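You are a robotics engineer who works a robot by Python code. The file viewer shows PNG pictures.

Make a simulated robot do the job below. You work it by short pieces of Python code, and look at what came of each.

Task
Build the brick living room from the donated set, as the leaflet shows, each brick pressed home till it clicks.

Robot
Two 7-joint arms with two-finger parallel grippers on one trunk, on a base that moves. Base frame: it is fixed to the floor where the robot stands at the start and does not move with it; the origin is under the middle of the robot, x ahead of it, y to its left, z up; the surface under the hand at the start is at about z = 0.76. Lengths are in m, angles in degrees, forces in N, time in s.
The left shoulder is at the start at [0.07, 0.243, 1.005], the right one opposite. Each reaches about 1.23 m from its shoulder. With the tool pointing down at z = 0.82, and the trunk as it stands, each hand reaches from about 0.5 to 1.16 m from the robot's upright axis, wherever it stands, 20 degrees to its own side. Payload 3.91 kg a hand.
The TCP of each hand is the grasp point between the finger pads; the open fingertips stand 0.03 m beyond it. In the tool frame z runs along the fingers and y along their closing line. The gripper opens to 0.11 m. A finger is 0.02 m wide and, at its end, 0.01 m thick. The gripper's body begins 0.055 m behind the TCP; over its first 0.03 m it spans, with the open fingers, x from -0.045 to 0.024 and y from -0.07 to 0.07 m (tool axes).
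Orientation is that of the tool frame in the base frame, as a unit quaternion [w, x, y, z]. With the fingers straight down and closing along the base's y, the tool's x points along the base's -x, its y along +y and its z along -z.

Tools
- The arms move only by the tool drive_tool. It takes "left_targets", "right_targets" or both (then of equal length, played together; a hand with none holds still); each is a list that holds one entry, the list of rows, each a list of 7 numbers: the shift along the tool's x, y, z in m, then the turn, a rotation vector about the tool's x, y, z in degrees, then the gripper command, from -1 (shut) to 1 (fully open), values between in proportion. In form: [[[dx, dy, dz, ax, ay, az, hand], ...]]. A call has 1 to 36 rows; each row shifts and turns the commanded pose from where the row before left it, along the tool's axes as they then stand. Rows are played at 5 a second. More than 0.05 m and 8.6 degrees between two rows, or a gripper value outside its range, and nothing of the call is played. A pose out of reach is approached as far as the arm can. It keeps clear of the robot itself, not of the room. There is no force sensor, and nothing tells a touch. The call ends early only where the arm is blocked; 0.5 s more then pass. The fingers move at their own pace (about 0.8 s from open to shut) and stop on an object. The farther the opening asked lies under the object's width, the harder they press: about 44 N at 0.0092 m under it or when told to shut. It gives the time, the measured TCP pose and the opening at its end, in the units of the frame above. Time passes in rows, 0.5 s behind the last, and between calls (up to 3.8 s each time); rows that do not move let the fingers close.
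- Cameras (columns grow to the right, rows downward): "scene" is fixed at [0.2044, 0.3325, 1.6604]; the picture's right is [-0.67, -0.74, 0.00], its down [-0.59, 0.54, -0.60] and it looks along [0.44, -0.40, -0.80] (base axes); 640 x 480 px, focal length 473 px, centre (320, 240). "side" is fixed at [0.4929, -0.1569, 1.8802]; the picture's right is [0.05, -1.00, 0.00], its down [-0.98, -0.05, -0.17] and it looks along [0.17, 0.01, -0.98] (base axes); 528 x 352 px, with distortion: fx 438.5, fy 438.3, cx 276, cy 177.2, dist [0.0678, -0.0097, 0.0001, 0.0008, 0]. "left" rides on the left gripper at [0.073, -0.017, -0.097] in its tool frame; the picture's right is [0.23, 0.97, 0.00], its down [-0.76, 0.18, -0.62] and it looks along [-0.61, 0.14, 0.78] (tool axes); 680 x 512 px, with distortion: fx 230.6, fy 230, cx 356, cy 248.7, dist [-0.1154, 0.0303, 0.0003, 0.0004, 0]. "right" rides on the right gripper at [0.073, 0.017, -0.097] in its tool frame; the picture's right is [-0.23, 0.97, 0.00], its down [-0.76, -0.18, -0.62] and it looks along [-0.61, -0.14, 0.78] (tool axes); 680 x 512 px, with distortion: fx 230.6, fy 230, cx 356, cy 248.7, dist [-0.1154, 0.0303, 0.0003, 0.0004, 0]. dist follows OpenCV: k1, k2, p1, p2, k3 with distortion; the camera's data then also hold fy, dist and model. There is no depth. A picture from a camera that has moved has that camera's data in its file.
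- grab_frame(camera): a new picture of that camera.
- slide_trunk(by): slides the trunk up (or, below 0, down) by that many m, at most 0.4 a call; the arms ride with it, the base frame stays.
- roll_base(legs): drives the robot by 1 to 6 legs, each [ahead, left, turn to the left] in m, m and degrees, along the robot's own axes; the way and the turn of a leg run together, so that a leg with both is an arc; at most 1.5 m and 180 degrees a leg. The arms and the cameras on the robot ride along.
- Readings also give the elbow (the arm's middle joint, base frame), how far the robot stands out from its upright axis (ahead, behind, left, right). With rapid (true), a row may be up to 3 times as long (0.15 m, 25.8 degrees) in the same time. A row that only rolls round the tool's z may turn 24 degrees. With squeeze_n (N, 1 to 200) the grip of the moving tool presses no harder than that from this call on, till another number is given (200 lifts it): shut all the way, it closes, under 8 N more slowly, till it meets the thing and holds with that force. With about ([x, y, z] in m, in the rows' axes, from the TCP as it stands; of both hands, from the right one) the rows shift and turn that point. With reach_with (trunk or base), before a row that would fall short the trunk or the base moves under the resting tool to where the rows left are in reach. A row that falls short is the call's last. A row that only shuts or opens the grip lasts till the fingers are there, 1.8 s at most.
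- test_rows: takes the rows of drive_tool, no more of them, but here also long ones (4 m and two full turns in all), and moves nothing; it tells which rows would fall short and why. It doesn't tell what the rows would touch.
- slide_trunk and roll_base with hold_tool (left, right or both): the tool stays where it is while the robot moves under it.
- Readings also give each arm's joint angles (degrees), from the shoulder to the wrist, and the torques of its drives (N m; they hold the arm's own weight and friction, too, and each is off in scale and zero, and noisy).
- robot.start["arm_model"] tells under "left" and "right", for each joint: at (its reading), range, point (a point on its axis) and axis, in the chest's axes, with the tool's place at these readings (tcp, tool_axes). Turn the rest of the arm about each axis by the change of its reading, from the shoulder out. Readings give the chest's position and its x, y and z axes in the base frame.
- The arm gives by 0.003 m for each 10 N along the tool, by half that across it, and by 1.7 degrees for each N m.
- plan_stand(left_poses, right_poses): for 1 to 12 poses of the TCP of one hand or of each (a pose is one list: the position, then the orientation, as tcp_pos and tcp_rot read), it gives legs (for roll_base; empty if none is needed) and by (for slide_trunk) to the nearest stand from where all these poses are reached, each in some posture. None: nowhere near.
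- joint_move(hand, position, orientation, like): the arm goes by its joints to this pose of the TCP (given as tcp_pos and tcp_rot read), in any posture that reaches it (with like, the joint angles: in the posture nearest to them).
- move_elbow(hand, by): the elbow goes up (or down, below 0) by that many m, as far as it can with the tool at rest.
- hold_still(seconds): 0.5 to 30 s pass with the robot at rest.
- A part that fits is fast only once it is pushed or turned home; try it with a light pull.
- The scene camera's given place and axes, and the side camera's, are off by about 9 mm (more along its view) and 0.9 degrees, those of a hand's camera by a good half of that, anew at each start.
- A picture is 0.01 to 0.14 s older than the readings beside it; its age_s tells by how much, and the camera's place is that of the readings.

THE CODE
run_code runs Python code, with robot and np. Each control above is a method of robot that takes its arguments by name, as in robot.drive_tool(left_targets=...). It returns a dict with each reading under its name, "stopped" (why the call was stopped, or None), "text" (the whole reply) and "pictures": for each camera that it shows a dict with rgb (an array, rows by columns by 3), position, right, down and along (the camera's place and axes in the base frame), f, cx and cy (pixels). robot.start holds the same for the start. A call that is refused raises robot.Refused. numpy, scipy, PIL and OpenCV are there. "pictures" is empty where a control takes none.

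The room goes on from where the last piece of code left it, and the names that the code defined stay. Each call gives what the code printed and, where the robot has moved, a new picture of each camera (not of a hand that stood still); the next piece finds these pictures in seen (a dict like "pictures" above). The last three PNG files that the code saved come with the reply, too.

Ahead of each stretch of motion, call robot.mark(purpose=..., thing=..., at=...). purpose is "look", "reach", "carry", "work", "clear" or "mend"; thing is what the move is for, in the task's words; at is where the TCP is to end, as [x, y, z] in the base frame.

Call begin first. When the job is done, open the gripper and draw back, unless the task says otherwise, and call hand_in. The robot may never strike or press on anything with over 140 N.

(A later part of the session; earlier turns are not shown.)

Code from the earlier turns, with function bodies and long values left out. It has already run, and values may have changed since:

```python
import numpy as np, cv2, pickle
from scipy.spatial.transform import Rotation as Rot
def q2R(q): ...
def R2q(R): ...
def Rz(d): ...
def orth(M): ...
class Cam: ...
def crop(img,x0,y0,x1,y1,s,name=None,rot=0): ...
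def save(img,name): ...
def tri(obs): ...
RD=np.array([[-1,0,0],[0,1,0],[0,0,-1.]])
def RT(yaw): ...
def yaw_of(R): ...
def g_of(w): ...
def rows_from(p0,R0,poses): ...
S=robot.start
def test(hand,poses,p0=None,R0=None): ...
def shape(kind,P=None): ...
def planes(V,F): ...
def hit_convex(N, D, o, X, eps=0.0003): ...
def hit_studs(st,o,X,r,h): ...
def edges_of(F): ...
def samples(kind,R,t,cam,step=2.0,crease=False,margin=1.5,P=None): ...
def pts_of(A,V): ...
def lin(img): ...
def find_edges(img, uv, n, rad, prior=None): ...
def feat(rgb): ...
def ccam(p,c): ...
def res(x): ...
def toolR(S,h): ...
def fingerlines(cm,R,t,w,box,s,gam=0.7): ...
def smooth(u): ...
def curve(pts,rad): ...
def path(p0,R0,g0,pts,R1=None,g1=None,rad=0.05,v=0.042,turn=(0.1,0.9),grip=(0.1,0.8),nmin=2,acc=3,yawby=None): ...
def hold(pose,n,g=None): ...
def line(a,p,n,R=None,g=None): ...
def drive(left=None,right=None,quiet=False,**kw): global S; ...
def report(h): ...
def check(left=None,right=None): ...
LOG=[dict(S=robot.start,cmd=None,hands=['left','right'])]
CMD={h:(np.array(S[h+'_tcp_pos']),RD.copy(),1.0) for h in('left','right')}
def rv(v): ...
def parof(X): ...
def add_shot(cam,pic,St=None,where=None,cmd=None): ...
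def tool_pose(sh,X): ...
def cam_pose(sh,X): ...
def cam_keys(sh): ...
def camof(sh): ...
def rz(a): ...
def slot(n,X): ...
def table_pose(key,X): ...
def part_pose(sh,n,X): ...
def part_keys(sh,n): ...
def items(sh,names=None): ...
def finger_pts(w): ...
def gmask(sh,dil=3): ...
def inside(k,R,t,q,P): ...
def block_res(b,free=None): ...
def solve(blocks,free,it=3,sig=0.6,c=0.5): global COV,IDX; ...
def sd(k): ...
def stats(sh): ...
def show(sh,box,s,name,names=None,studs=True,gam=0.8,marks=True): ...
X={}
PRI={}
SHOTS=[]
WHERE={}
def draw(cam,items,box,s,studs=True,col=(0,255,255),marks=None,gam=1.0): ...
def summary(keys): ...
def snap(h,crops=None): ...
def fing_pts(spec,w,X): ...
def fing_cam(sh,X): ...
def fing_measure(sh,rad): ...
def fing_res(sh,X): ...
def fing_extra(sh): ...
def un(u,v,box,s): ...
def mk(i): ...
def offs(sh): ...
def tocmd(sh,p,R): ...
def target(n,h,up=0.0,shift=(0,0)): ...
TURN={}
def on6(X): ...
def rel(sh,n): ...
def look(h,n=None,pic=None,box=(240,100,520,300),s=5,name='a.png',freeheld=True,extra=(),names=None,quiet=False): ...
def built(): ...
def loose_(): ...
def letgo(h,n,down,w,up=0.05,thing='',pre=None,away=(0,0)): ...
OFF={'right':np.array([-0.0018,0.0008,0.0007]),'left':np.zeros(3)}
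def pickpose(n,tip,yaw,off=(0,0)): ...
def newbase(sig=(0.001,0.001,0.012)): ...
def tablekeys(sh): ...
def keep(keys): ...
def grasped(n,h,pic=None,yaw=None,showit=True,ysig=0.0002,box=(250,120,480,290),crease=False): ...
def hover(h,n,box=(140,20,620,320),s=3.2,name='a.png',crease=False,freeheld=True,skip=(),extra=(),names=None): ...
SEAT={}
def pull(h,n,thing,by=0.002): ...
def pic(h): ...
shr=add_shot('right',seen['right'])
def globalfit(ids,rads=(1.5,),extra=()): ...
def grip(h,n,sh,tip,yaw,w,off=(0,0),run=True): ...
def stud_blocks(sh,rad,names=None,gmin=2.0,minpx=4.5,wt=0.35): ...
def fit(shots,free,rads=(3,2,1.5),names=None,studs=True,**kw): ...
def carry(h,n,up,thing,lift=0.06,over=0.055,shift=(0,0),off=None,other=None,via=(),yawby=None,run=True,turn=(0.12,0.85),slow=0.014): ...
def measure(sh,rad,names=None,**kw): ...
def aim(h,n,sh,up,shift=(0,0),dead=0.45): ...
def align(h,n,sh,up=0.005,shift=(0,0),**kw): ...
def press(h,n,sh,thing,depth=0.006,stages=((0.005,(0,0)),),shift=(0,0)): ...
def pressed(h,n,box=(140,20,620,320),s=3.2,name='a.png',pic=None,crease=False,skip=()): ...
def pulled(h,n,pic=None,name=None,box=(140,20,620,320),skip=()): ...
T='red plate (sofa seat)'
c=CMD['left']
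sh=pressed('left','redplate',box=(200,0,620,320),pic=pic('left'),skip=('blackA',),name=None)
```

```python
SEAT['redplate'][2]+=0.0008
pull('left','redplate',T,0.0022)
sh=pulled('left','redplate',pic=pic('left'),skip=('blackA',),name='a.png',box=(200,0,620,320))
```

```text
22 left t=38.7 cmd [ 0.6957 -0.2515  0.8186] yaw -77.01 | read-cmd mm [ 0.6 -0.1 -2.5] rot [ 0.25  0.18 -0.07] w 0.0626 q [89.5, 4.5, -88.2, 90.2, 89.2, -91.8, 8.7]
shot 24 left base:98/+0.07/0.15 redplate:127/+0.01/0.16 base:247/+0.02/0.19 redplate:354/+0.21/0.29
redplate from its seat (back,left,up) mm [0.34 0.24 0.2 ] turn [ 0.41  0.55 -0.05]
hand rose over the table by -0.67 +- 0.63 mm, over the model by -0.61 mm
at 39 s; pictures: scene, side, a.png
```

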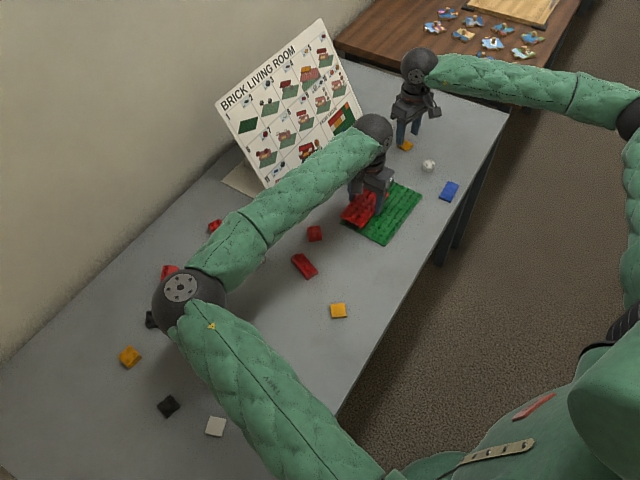

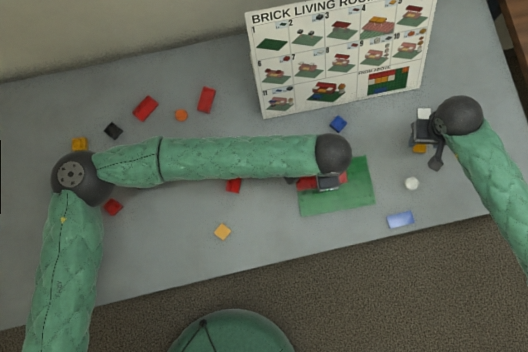

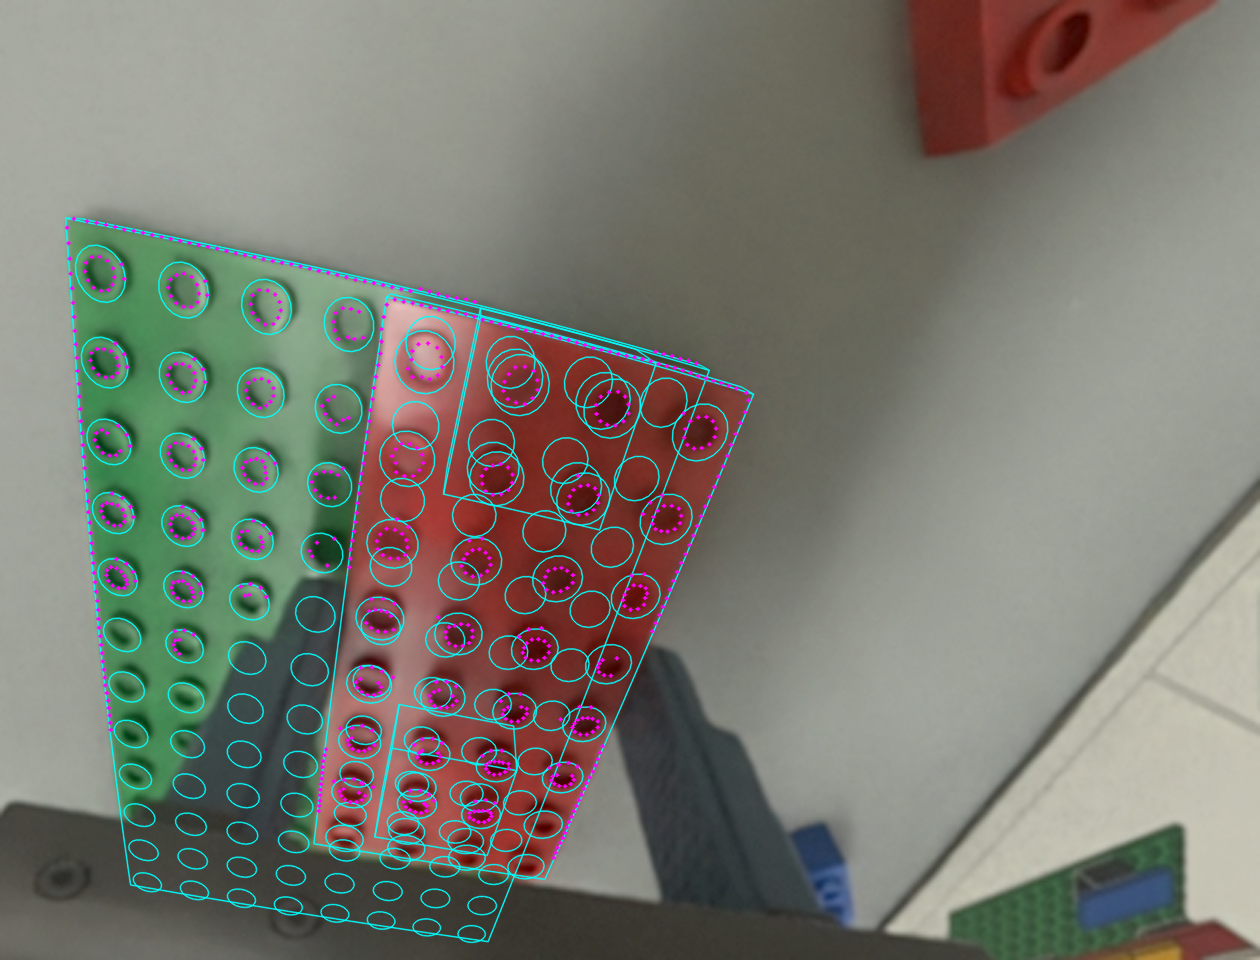

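```python
print(S['left_joint torques'],S['chest position'],S['chest axes'][2])
for L in LOG[-5:]: print(L['S']['left_tcp_pos'],L['S']['left_joint torques'],L['S']['chest position'],L['S']['chest axes'][2])
c=CMD['left']; drive(left=line(c,c[0]+[0,0,0.003],1)); print(S['left_joint torques'],S['chest position'],S['chest axes'][2])
sh=pulled('left','redplate',pic=pic('left'),skip=('blackA',),name='a.png',box=(200,0,620,320))
```

```text
[55.01, 2.84, 16.28, -4.28, -0.33, 0.28, 0.13] [0.0084, -0.0056, 1.0017] [0.0101, -0.005, 0.9999]
[0.6954, -0.2484, 0.8227] [57.09, 2.44, 16.9, -4.28, 0.01, 0.29, -0.05] [0.0095, -0.0061, 1.0039] [0.01, -0.0048, 0.9999]
[0.6947, -0.2497, 0.8217] [55.79, 3.17, 17.17, -4.61, -0.33, 0.4, 0.1] [0.0095, -0.0061, 1.0039] [0.01, -0.0049, 0.9999]
[0.6951, -0.249, 0.8173] [43.67, 1.78, 6.61, -5.73, -0.46, 0.57, 0.08] [0.0092, -0.0035, 1.0044] [0.0084, -0.0041, 1.0]
[0.6953, -0.2492, 0.8173] [36.06, 0.64, 1.22, -4.61, -0.52, 1.43, 0.06] [0.0074, -0.0044, 1.0042] [0.0073, -0.0036, 1.0]
[0.6963, -0.2516, 0.8161] [55.01, 2.84, 16.28, -4.28, -0.33, 0.28, 0.13] [0.0084, -0.0056, 1.0017] [0.0101, -0.005, 0.9999]
23 left t=39.2 cmd [ 0.6957 -0.2515  0.8216] yaw -77.01 | read-cmd mm [-2.2 -0.3 -0.8] rot [ 0.19 -0.07  0.09] w 0.0626 q [89.8, 4.5, -88.1, 90.5, 89.1, -92.0, 9.1]
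[55.91, 3.2, 17.01, -4.38, -0.09, 0.34, 0.09] [0.0106, -0.0058, 1.0046] [0.0099, -0.0049, 0.9999]
shot 25 left base:98/+0.05/0.18 redplate:127/-0.01/0.20 base:264/+0.04/0.20 redplate:352/+0.23/0.30
redplate from its seat (back,left,up) mm [ 0.34  0.15 -0.01] turn [ 0.52  0.63 -0.1 ]
hand rose over the table by 4.63 +- 0.62 mm, over the model by -0.25 mm
at 39 s; pictures: scene, left, side, a.png
```

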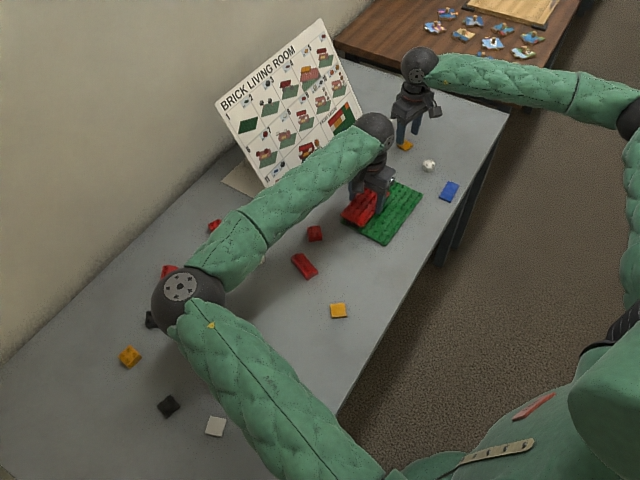

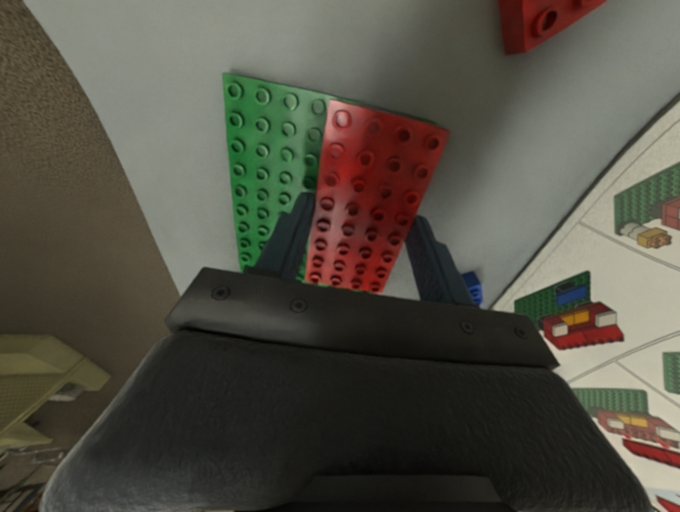

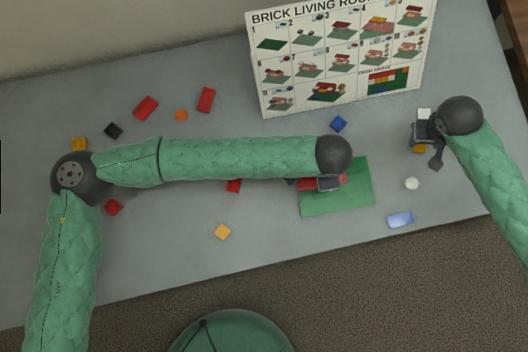

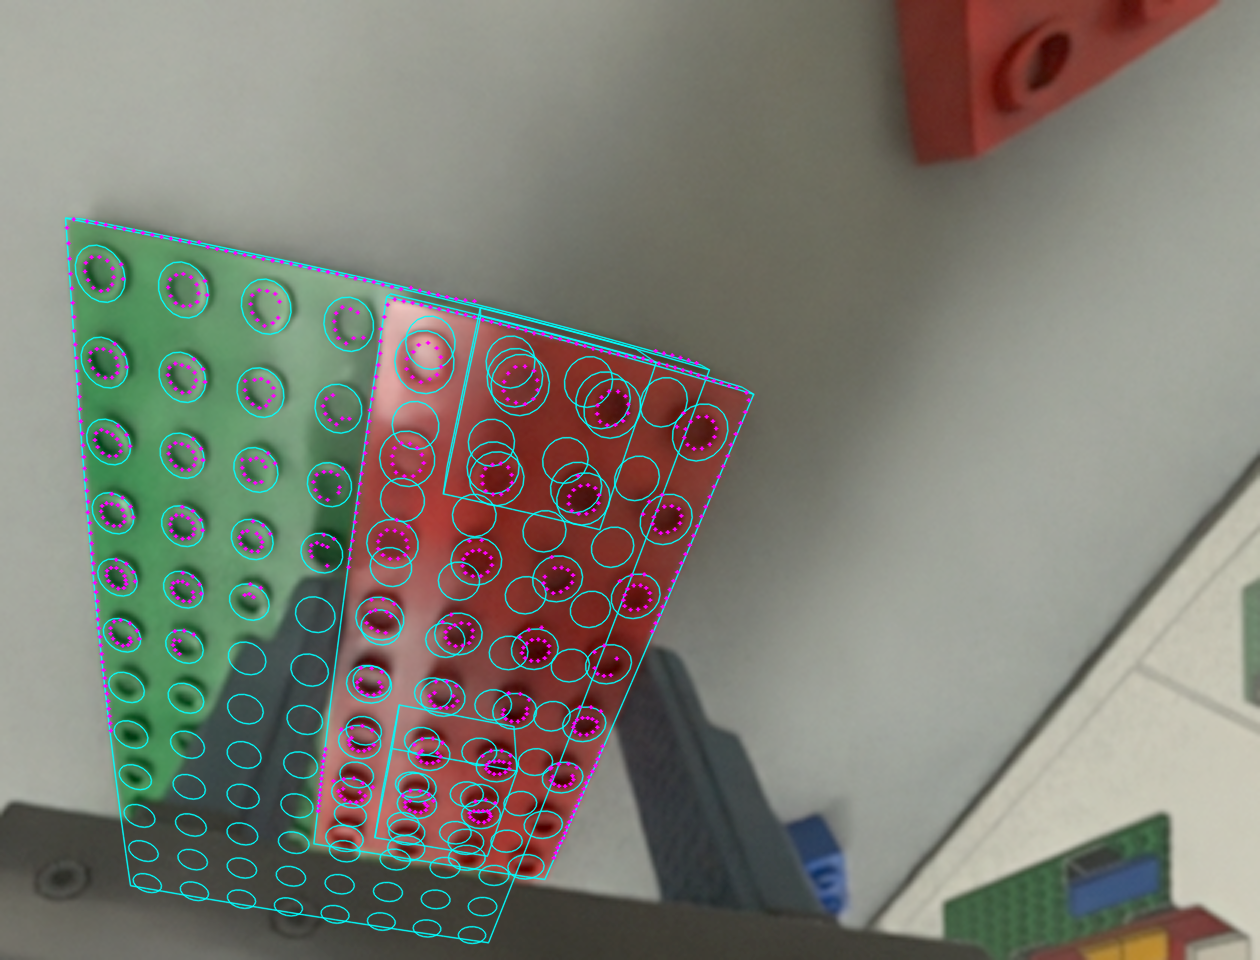

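```python
letgo('left','redplate',0.0045,0.078,thing=T); newbase()
p,R=pickpose('yt1',0.03,0); p=p-OFF['left']; c=CMD['left']
pl=path(*c,[[p[0],p[1],c[0][2]+0.005],p],R,g_of(0.05),rad=0.045)
p,R=tocmd(shr,*pickpose('yt2',0.0042,0)); c=CMD['right']
pr=path(*c,[[p[0],p[1],p[2]+0.012],p+[0,0,0.002]],R,g_of(0.044),rad=0.01,v=0.008,acc=1.5,turn=(0,0.7)); pr+=line(pr[-1],p,1)
pr=hold(c,len(pl)-len(pr))+pr
robot.mark(purpose='reach',thing='yellow tiles (cushions)',at=[float(v) for v in p])
if check(left=pl,right=pr): drive(left=pl,right=pr)
def see(h,n,box=(250,120,480,290),s=5,name='a.png',skip=(),crease=False):
    sh=add_shot(h,seen[h]); sh['skip']=({'wr1','wr2'}-{n})|set(skip); sk='s%d'%sh['id']; tk=tablekeys(sh); sh['dil']=2
    k=WHERE[n][1]; PRI[k]=(PRI[k][0],np.maximum(PRI[k][1],[0.0007,0.0007,0.02]))
    fit([sh],[sk]+tk,rads=(4,2,1.5),crease=crease); keep(tk); summary([sk,k]); stats(sh)
    R,t=tool_pose(sh,X); b=X[k]; d=(R@RD).T@(np.array([b[0],b[1],X['zt'][0]])-t)
    print('est-cmd',np.round(offs(sh)[0]*1e3,2),'part in hand',np.round(d*1e3,2),'rel yaw %.2f'%(np.degrees(b[2])-yaw_of(R)),'tips over table %.2f'%((t[2]-0.03-X['zt'][0])*1e3))
    if name: show(sh,box,s,name,gam=0.8)
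    return sh
```

```text
24 left t=41.1 cmd [ 0.6957 -0.2515  0.8671] yaw -77.01 | read-cmd mm [-1.5  1.7 -0.6] rot [0.27 0.02 0.09] w 0.0777 q [92.1, 4.5, -86.3, 90.3, 91.5, -94.0, 9.0]
25 left t=44.0 cmd [ 0.5412 -0.0151  0.818 ] yaw -36.42 | read-cmd mm [-0.4  2.1 -2. ] rot [ 0.25  0.04 -0.2 ] w 0.05 q [89.9, 30.9, -88.5, 127.7, 90.2, -91.3, 60.2]
25 right t=44.0 cmd [ 0.7898 -0.5061  0.7912] yaw -0.58 | read-cmd mm [-2.4  1.4  0.7] rot [ 0.2  -0.09  0.01] w 0.044 q [89.3, 65.5, -89.9, 95.5, -90.6, 89.2, -149.4]
at 44 s; pictures: scene, right, left, side
```

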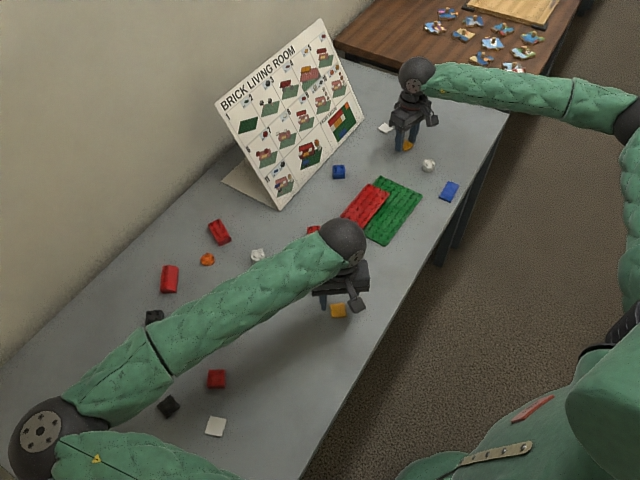

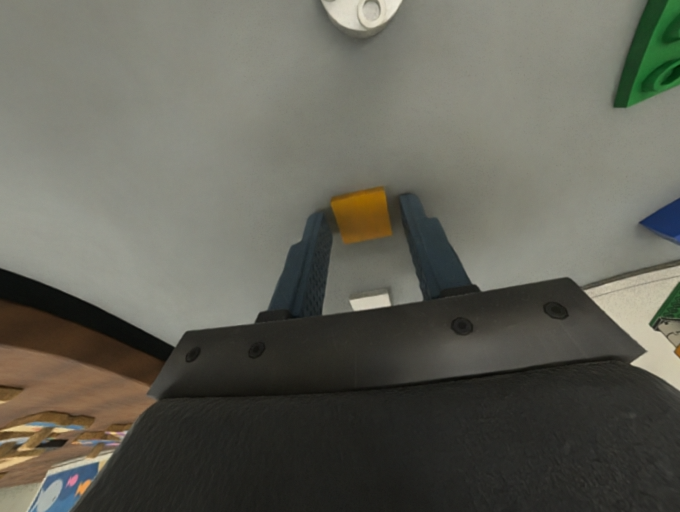

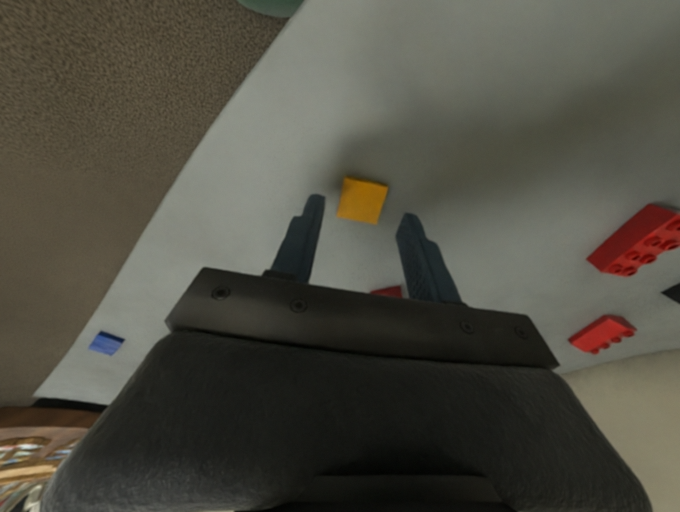

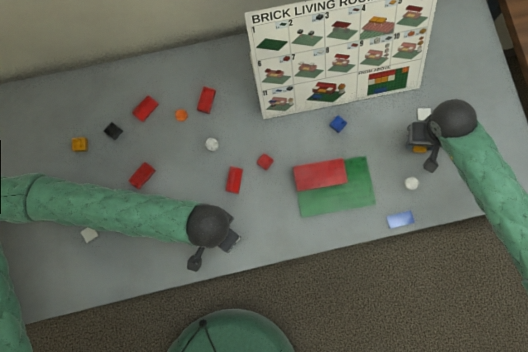

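```python
seen['right']=pic('right')
shr=see('right','yt2')
shl=see('left','yt1',name='b.png',box=(100,0,680,340),s=2.6)
```

```text
s26 [-1.22 -0.24  0.13] [ 0.02  0.11 -0.11] +- [0.38 0.43 0.27] [0.08 0.11 0.09]
yt2 [ 786.19 -504.94] -0.53 +- [0.33 0.42] 0.31
shot 26 right base:23/-0.01/0.09 yt2:76/+0.13/0.15 wt2:11/+0.26/0.26 blue:14/+0.03/0.12
est-cmd [-3.27  1.65  1.71] part in hand [ -0.24  -0.64 -34.16] rel yaw 0.21 tips over table 4.16
s27 [-0.5   0.15 -0.03] [0.02 0.02 0.04] +- [0.3  0.38 0.26] [0.04 0.07 0.05]
yt1 [540.72 -13.45] -36.52 +- [0.29 0.39] 0.44
shot 27 left blackC:5/+0.15/0.15 yt1:51/+0.05/0.13 r24a:31/+0.05/0.09 sl1:6/-0.06/0.06 sl2:23/-0.09/0.14 btile:16/-0.11/0.11
est-cmd [-0.7   2.   -2.11] part in hand [  0.47  -0.29 -57.09] rel yaw -0.03 tips over table 27.09
at 44 s; pictures: a.png, b.png
```

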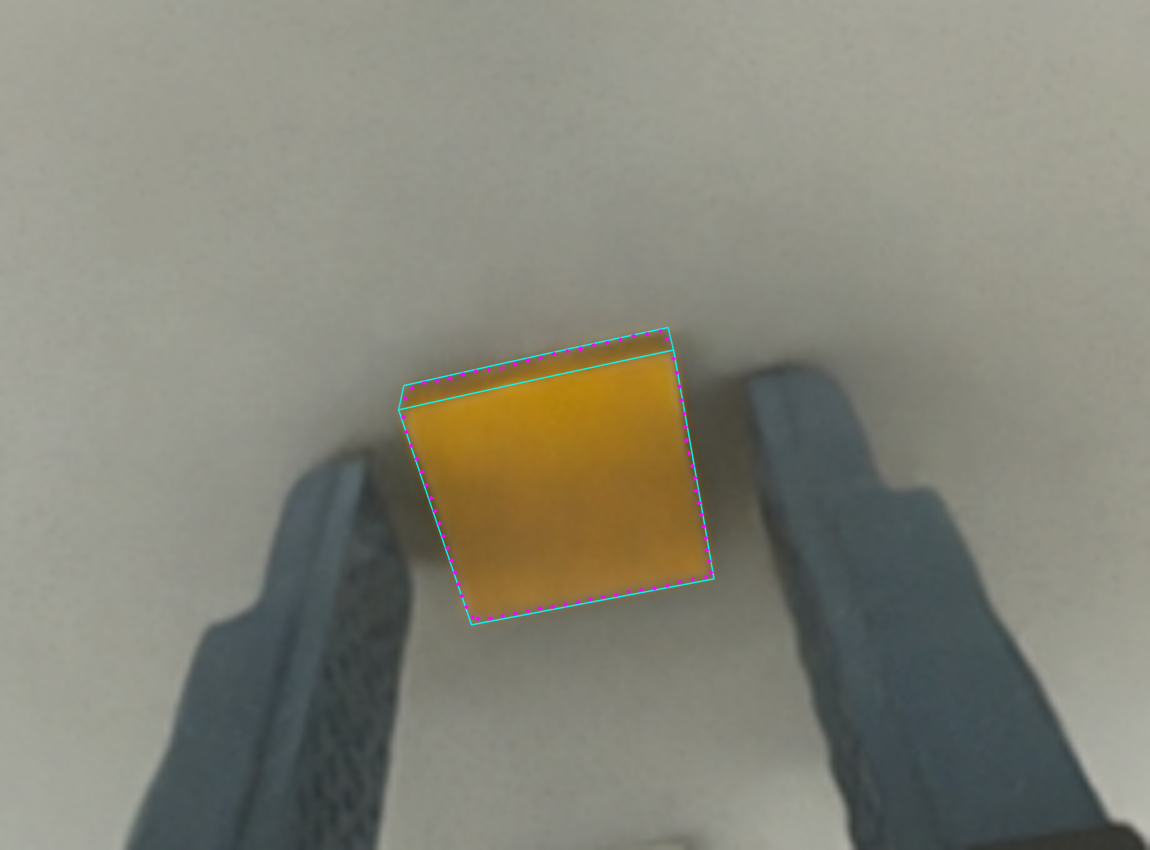

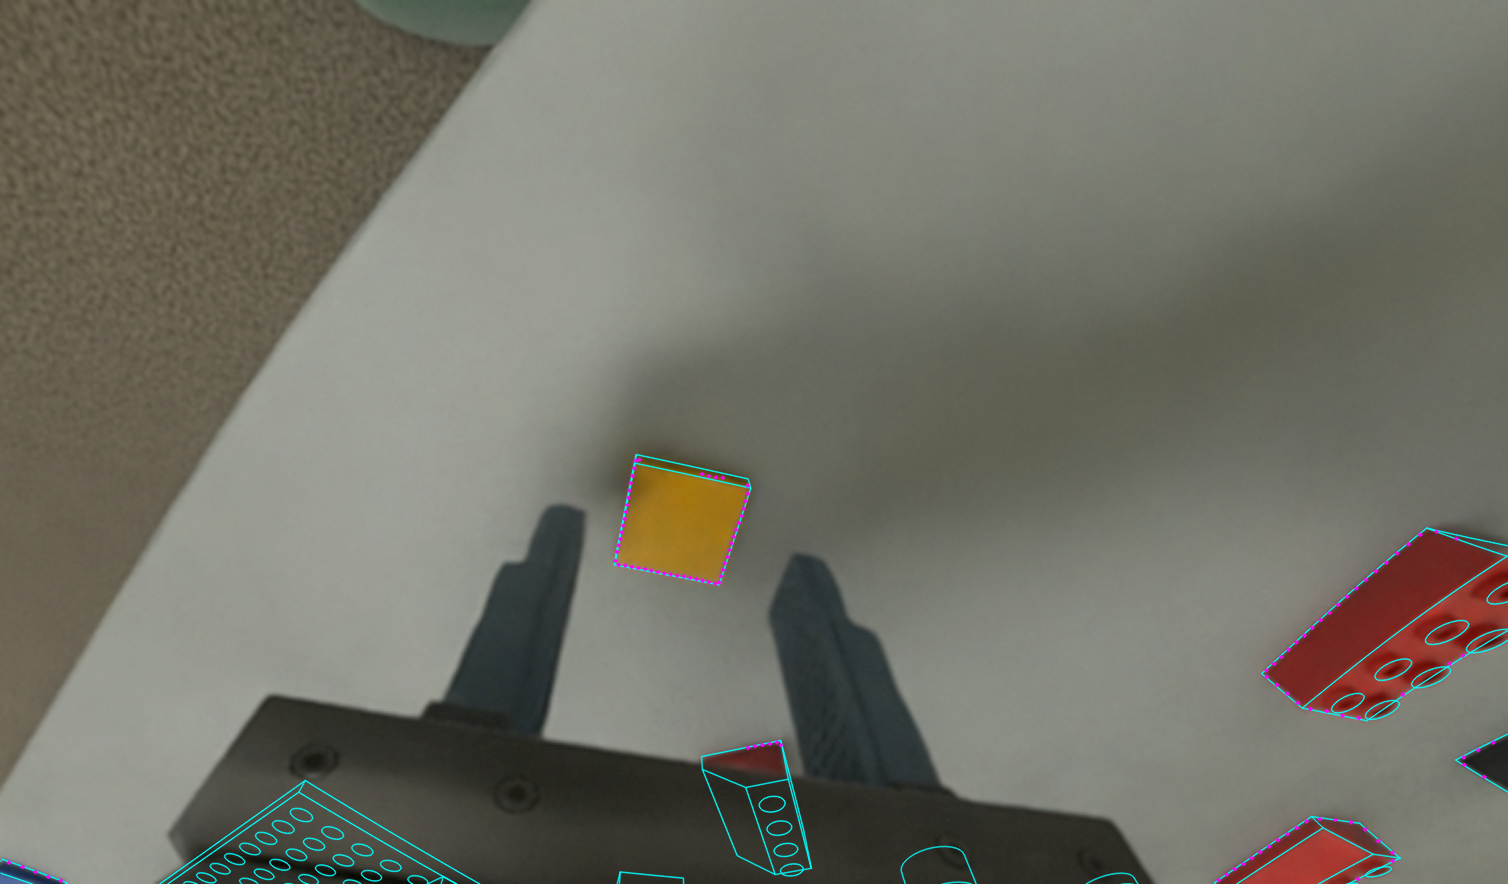

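```python
c=CMD['right']
ps=line(c,c[0]+[0,-0.0004,-0.0004],1); ps+=hold(ps[-1],1,g_of(0.0245))
drive(right=ps)
sh=grasped('yt2','right',pic=pic('right'))
```

```text
26 right t=45.3 cmd [ 0.7898 -0.5065  0.7908] yaw -0.58 | read-cmd mm [-3.7  1.2  1.7] rot [-0.03 -0.2   0.01] w 0.0307 q [89.3, 65.7, -89.9, 95.7, -90.9, 89.1, -149.3]
before closing: part in hand [  0.06   0.57 -34.16] rel yaw 0.16
s28 [-0.05 -0.15  0.13] [ 0.05  0.04 -0.11] +- [0.41 0.51 0.34] [0.09 0.1  0.09]
h_yt2_28 [ 5.40e-01 -1.00e-02 -3.45e+01] [0.01 0.17 0.05] +- [0.2  0.14 0.34] [0.22 0.24 0.2 ]
shot 28 right base:22/-0.01/0.11 yt2:42/+0.10/0.11 wt2:11/+0.15/0.15 blue:11/-0.00/0.09
est-cmd [-4.01  0.72  2.38] tips over table 4.43
at 45 s; pictures: scene, right, side, g.png
```

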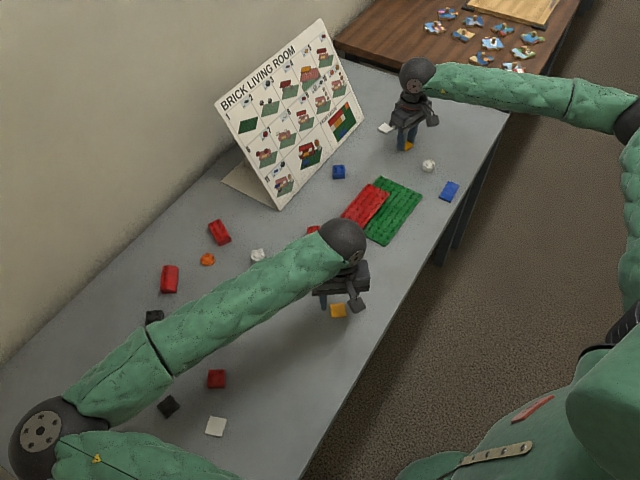

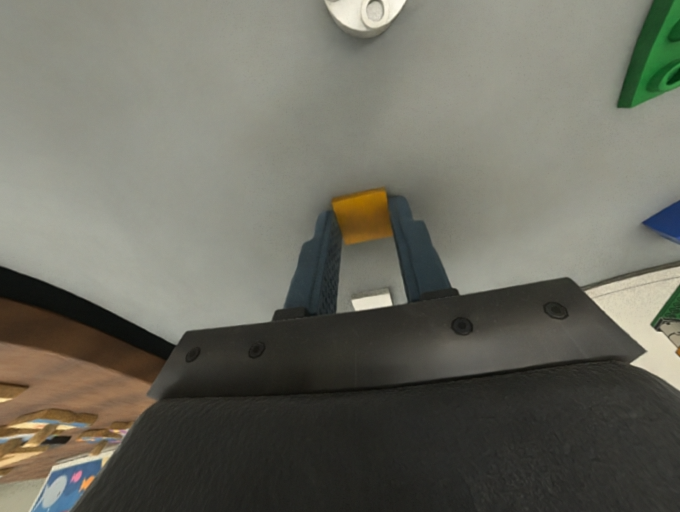

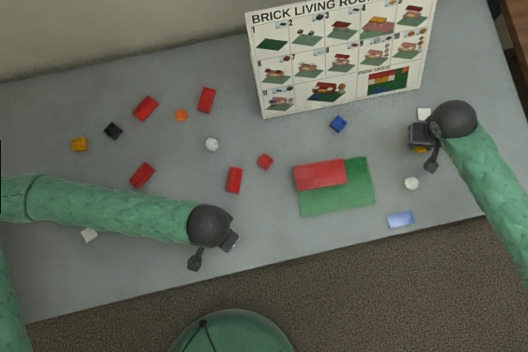

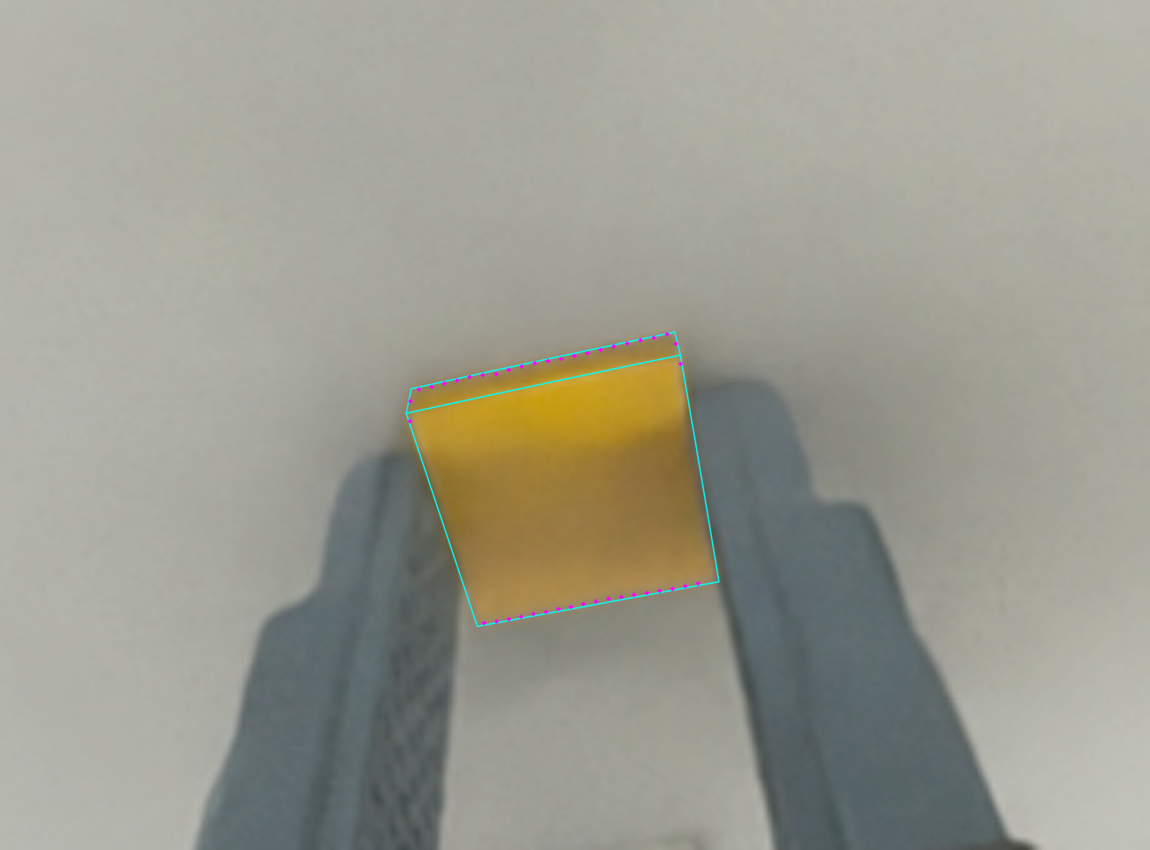

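```python
TURN['yt2']=-90
OFF['right']=np.array([-0.003,0.001,0.0015])
carry('right','yt2',0.008,'yellow tile (cushion)',lift=0.05,over=0.04);
```

```text
rows 19 to [ 0.6856 -0.2701  0.8318] yaw -77.1
27 right t=49.4 cmd [ 0.6856 -0.2701  0.8318] yaw -77.14 | read-cmd mm [-2.6  1.2  1.5] rot [-0.03  0.33  0.22] w 0.0307 q [91.6, 57.6, -88.9, 117.4, -88.7, 91.9, -43.2]
at 49 s; pictures: scene, right, side
```

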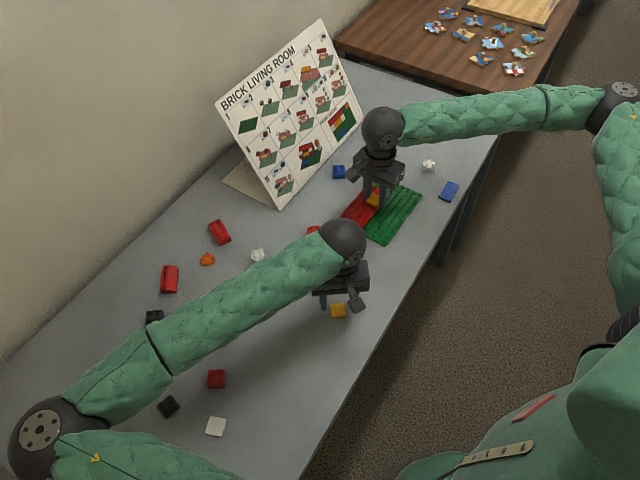

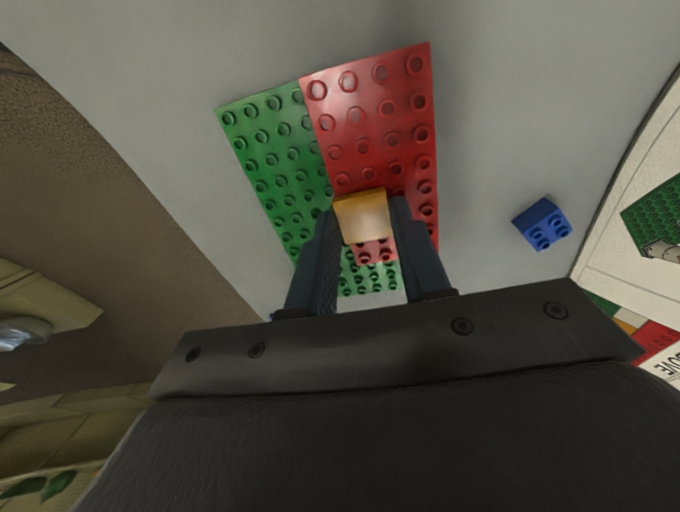

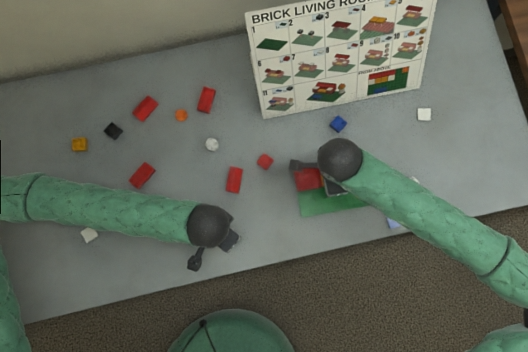

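```python
sh=hover('right','yt2',box=(170,0,560,320),s=3.8,skip=('blackA','blackB'))
```

```text
s29 [-0.    1.24 -0.1 ] [-0.04  0.03 -0.04] +- [0.31 0.29 0.08] [0.06 0.06 0.09]
base4 [ 670.77 -289.1 ] 13.04 +- [0.29 0.29] 0.09
h_yt2_28 [  0.52   0.05 -34.33] [ 0.01 -0.01  0.04] +- [0.18 0.14 0.3 ] [0.27 0.4  0.21]
shot 29 right base:87/+0.08/0.14 redplate:153/-0.02/0.12 yt2:42/-0.06/0.17 blue:40/+0.05/0.10 base:283/+0.01/0.21 redplate:258/+0.08/0.27
est-cmd [-2.96  1.89  1.13] [-0.2   0.28  0.17]
yt2 from its seat (back,left,up) mm [0.1  1.03 7.8 ] turn [-0.31  0.32  0.02]
at 49 s; pictures: a.png
```

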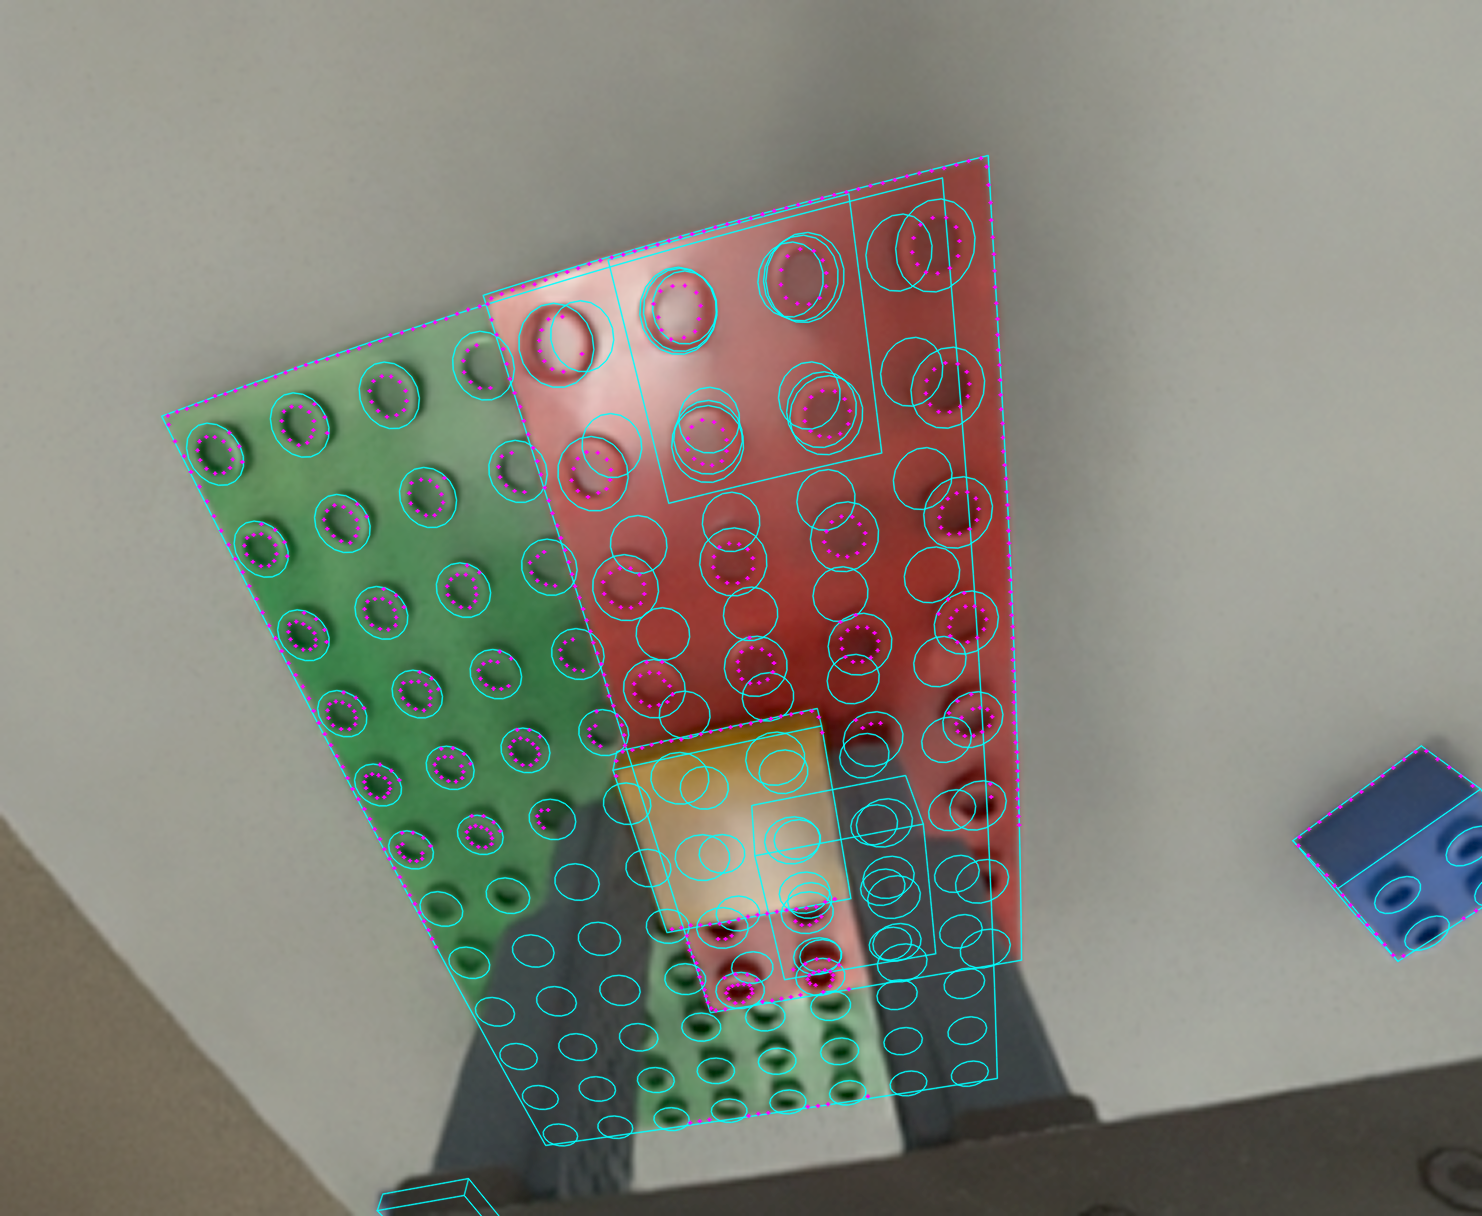

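```python
T='yellow tile (cushion)'; LEG=('blackA','blackB')
def lateral(sh): return np.linalg.norm(sh['rel'][0][:2])
sh=align('right','yt2',sh,skip=LEG,name=None)
if lateral(sh)<0.001:
    press('right','yt2',sh,T,depth=0.006)
    sh=pressed('right','yt2',box=(170,0,560,320),s=3.8,pic=pic('right'),skip=LEG)
```

```text
28 right t=50.1 cmd [ 0.6857 -0.2711  0.829 ] yaw -77.14 | read-cmd mm [-2.3  0.3  0.8] rot [-0.03  0.33  0.22] w 0.0307 q [91.4, 57.6, -89.0, 117.3, -88.9, 91.8, -43.4]
s30 [0.4  0.98 0.02] [-0.06  0.02  0.01] +- [0.3  0.29 0.08] [0.06 0.05 0.09]
base4 [ 670.76 -289.24] 13.07 +- [0.28 0.29] 0.09
h_yt2_28 [  0.51   0.04 -34.35] [-0.01  0.01  0.06] +- [0.18 0.14 0.3 ] [0.27 0.4  0.21]
shot 30 right base:89/+0.11/0.14 redplate:156/-0.00/0.12 yt2:42/-0.08/0.17 blue:40/+0.10/0.12 base:293/+0.01/0.22 redplate:258/+0.03/0.25
est-cmd [-2.17  1.68  1.35] [-0.17  0.28  0.17]
yt2 from its seat (back,left,up) mm [ 0.77 -0.25  5.2 ] turn [-0.26  0.33  0.02]
29 right t=51.4 cmd [ 0.6849 -0.271   0.8178] yaw -77.14 | read-cmd mm [-2.5  1.2  8.2] rot [-0.15 -0.01  0.22] w 0.0307 q [90.8, 57.7, -89.0, 117.4, -89.6, 91.3, -43.3]
[25.35, -2.12, 10.64, -3.62, -0.37, -0.26, -0.48]
h_yt2_28 [ 6.100e-01  3.000e-02 -3.442e+01] [-0.02  0.1   0.07] +- [0.18 0.14 0.29] [0.27 0.4  0.21]
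shot 31 right base:79/+0.09/0.12 redplate:161/+0.01/0.11 yt2:42/+0.02/0.09 base:283/-0.01/0.21 redplate:266/-0.01/0.25
est-cmd [-2.17  1.6   8.45] [-0.11 -0.04  0.1 ]
yt2 from its seat (back,left,up) mm [ 0.17 -0.18  1.04] turn [-0.19  0.02 -0.04]
at 51 s; pictures: scene, right, side, a.png
```

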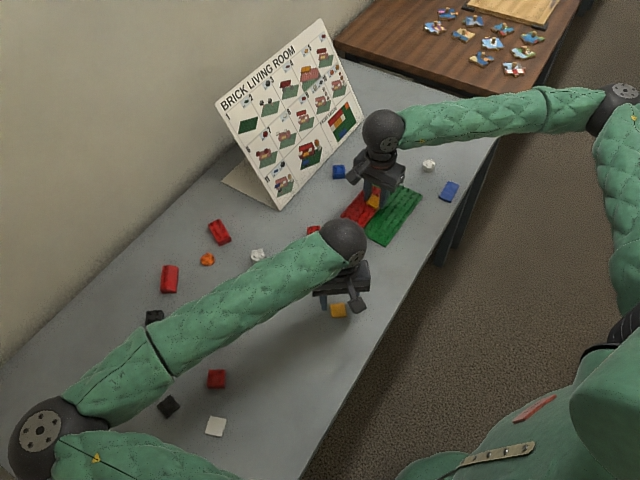

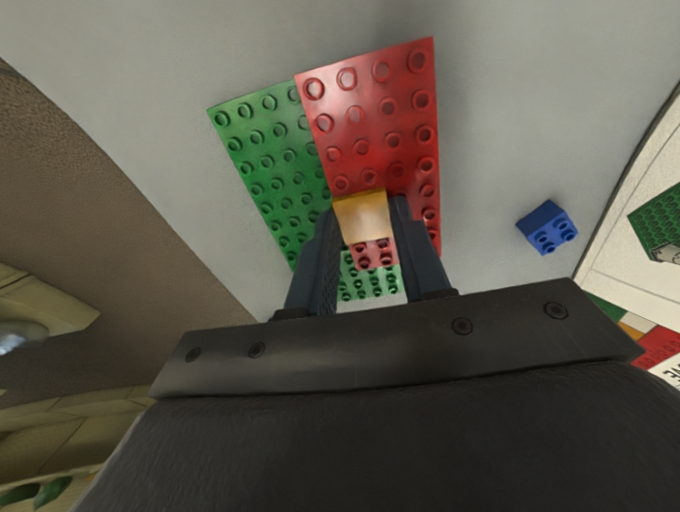

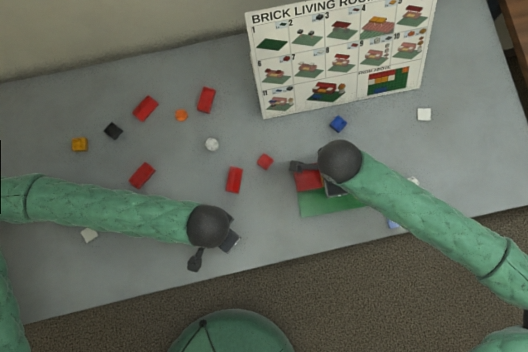

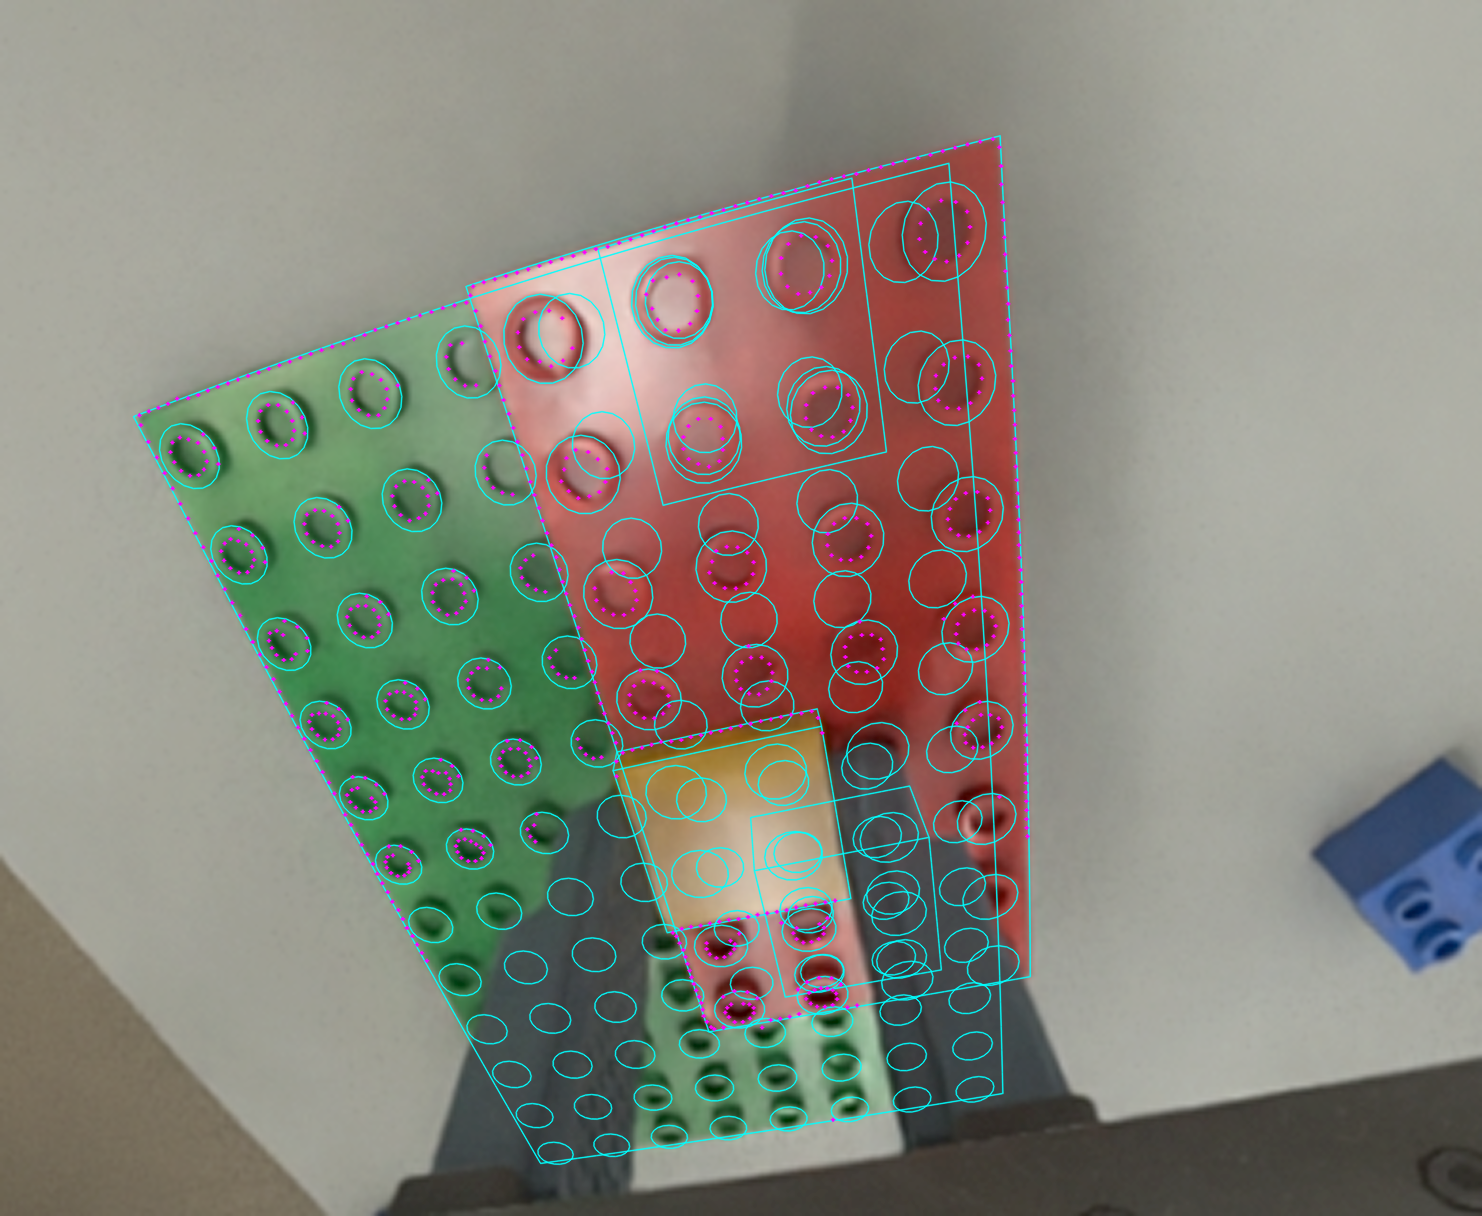

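```python
for i in(29,30,31):
    s_=SHOTS[i]; k='d_redplate'; X[k]=np.zeros(6); PRI[k]=(np.zeros(6),np.array([0.001,0.001,0.002,0.01,0.01,0.005]))
    s_['where']['redplate']=('built',k); sk='s%d'%i; old=X[sk].copy()
    fit([s_],[sk,k],rads=(1.5,1.5),names=['base','redplate']); summary([sk,k]); rel(s_,'yt2')
    s_['where']['redplate']=('built',); X[sk]=old
print([ (L['S']['right_joint torques'],L['S']['right_tcp_pos']) for L in LOG[-3:]])
a=crop(SHOTS[30]['p']['rgb'],300,160,430,280,7); b=crop(SHOTS[31]['p']['rgb'],300,160,430,280,7)
save(((np.concatenate([a,b],1)/255)**0.6*255).astype(np.uint8),'a.png')
```

```text
s29 [0.15 1.08 0.09] [ 0.01  0.06 -0.04] +- [0.18 0.15 0.22] [0.09 0.1  0.07]
d_redplate [ 0.16 -0.02  0.22] [ 0.05 -0.24 -0.02] +- [0.14 0.11 0.27] [0.17 0.32 0.09]
yt2 from its seat (back,left,up) mm [0.23 0.9  7.91] turn [-0.15  0.37  0.03]
s30 [0.6  0.92 0.28] [ 0.    0.05 -0.05] +- [0.17 0.15 0.21] [0.09 0.1  0.07]
d_redplate [ 0.18 -0.06  0.32] [ 0.04 -0.05 -0.09] +- [0.13 0.11 0.25] [0.16 0.31 0.08]
yt2 from its seat (back,left,up) mm [ 0.93 -0.41  5.39] turn [-0.11  0.36 -0.02]
s31 [0.88 0.5  0.51] [-0.03  0.12 -0.09] +- [0.19 0.2  0.29] [0.13 0.14 0.08]
d_redplate [0.23 0.05 0.2 ] [-0.02 -0.01 -0.02] +- [0.15 0.14 0.33] [0.18 0.31 0.09]
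yt2 from its seat (back,left,up) mm [ 0.41 -0.14  1.27] turn [-0.2   0.1  -0.04]
[([36.29, 1.15, 18.34, -1.56, -0.19, 0.46, -0.46], [0.683, -0.2689, 0.8333]), ([36.01, 0.61, 19.38, -1.18, -0.05, 0.43, -0.65], [0.6834, -0.2708, 0.8298]), ([25.35, -2.12, 10.64, -3.62, -0.37, -0.26, -0.48], [0.6824, -0.2698, 0.826])]
at 51 s; pictures: a.png
```

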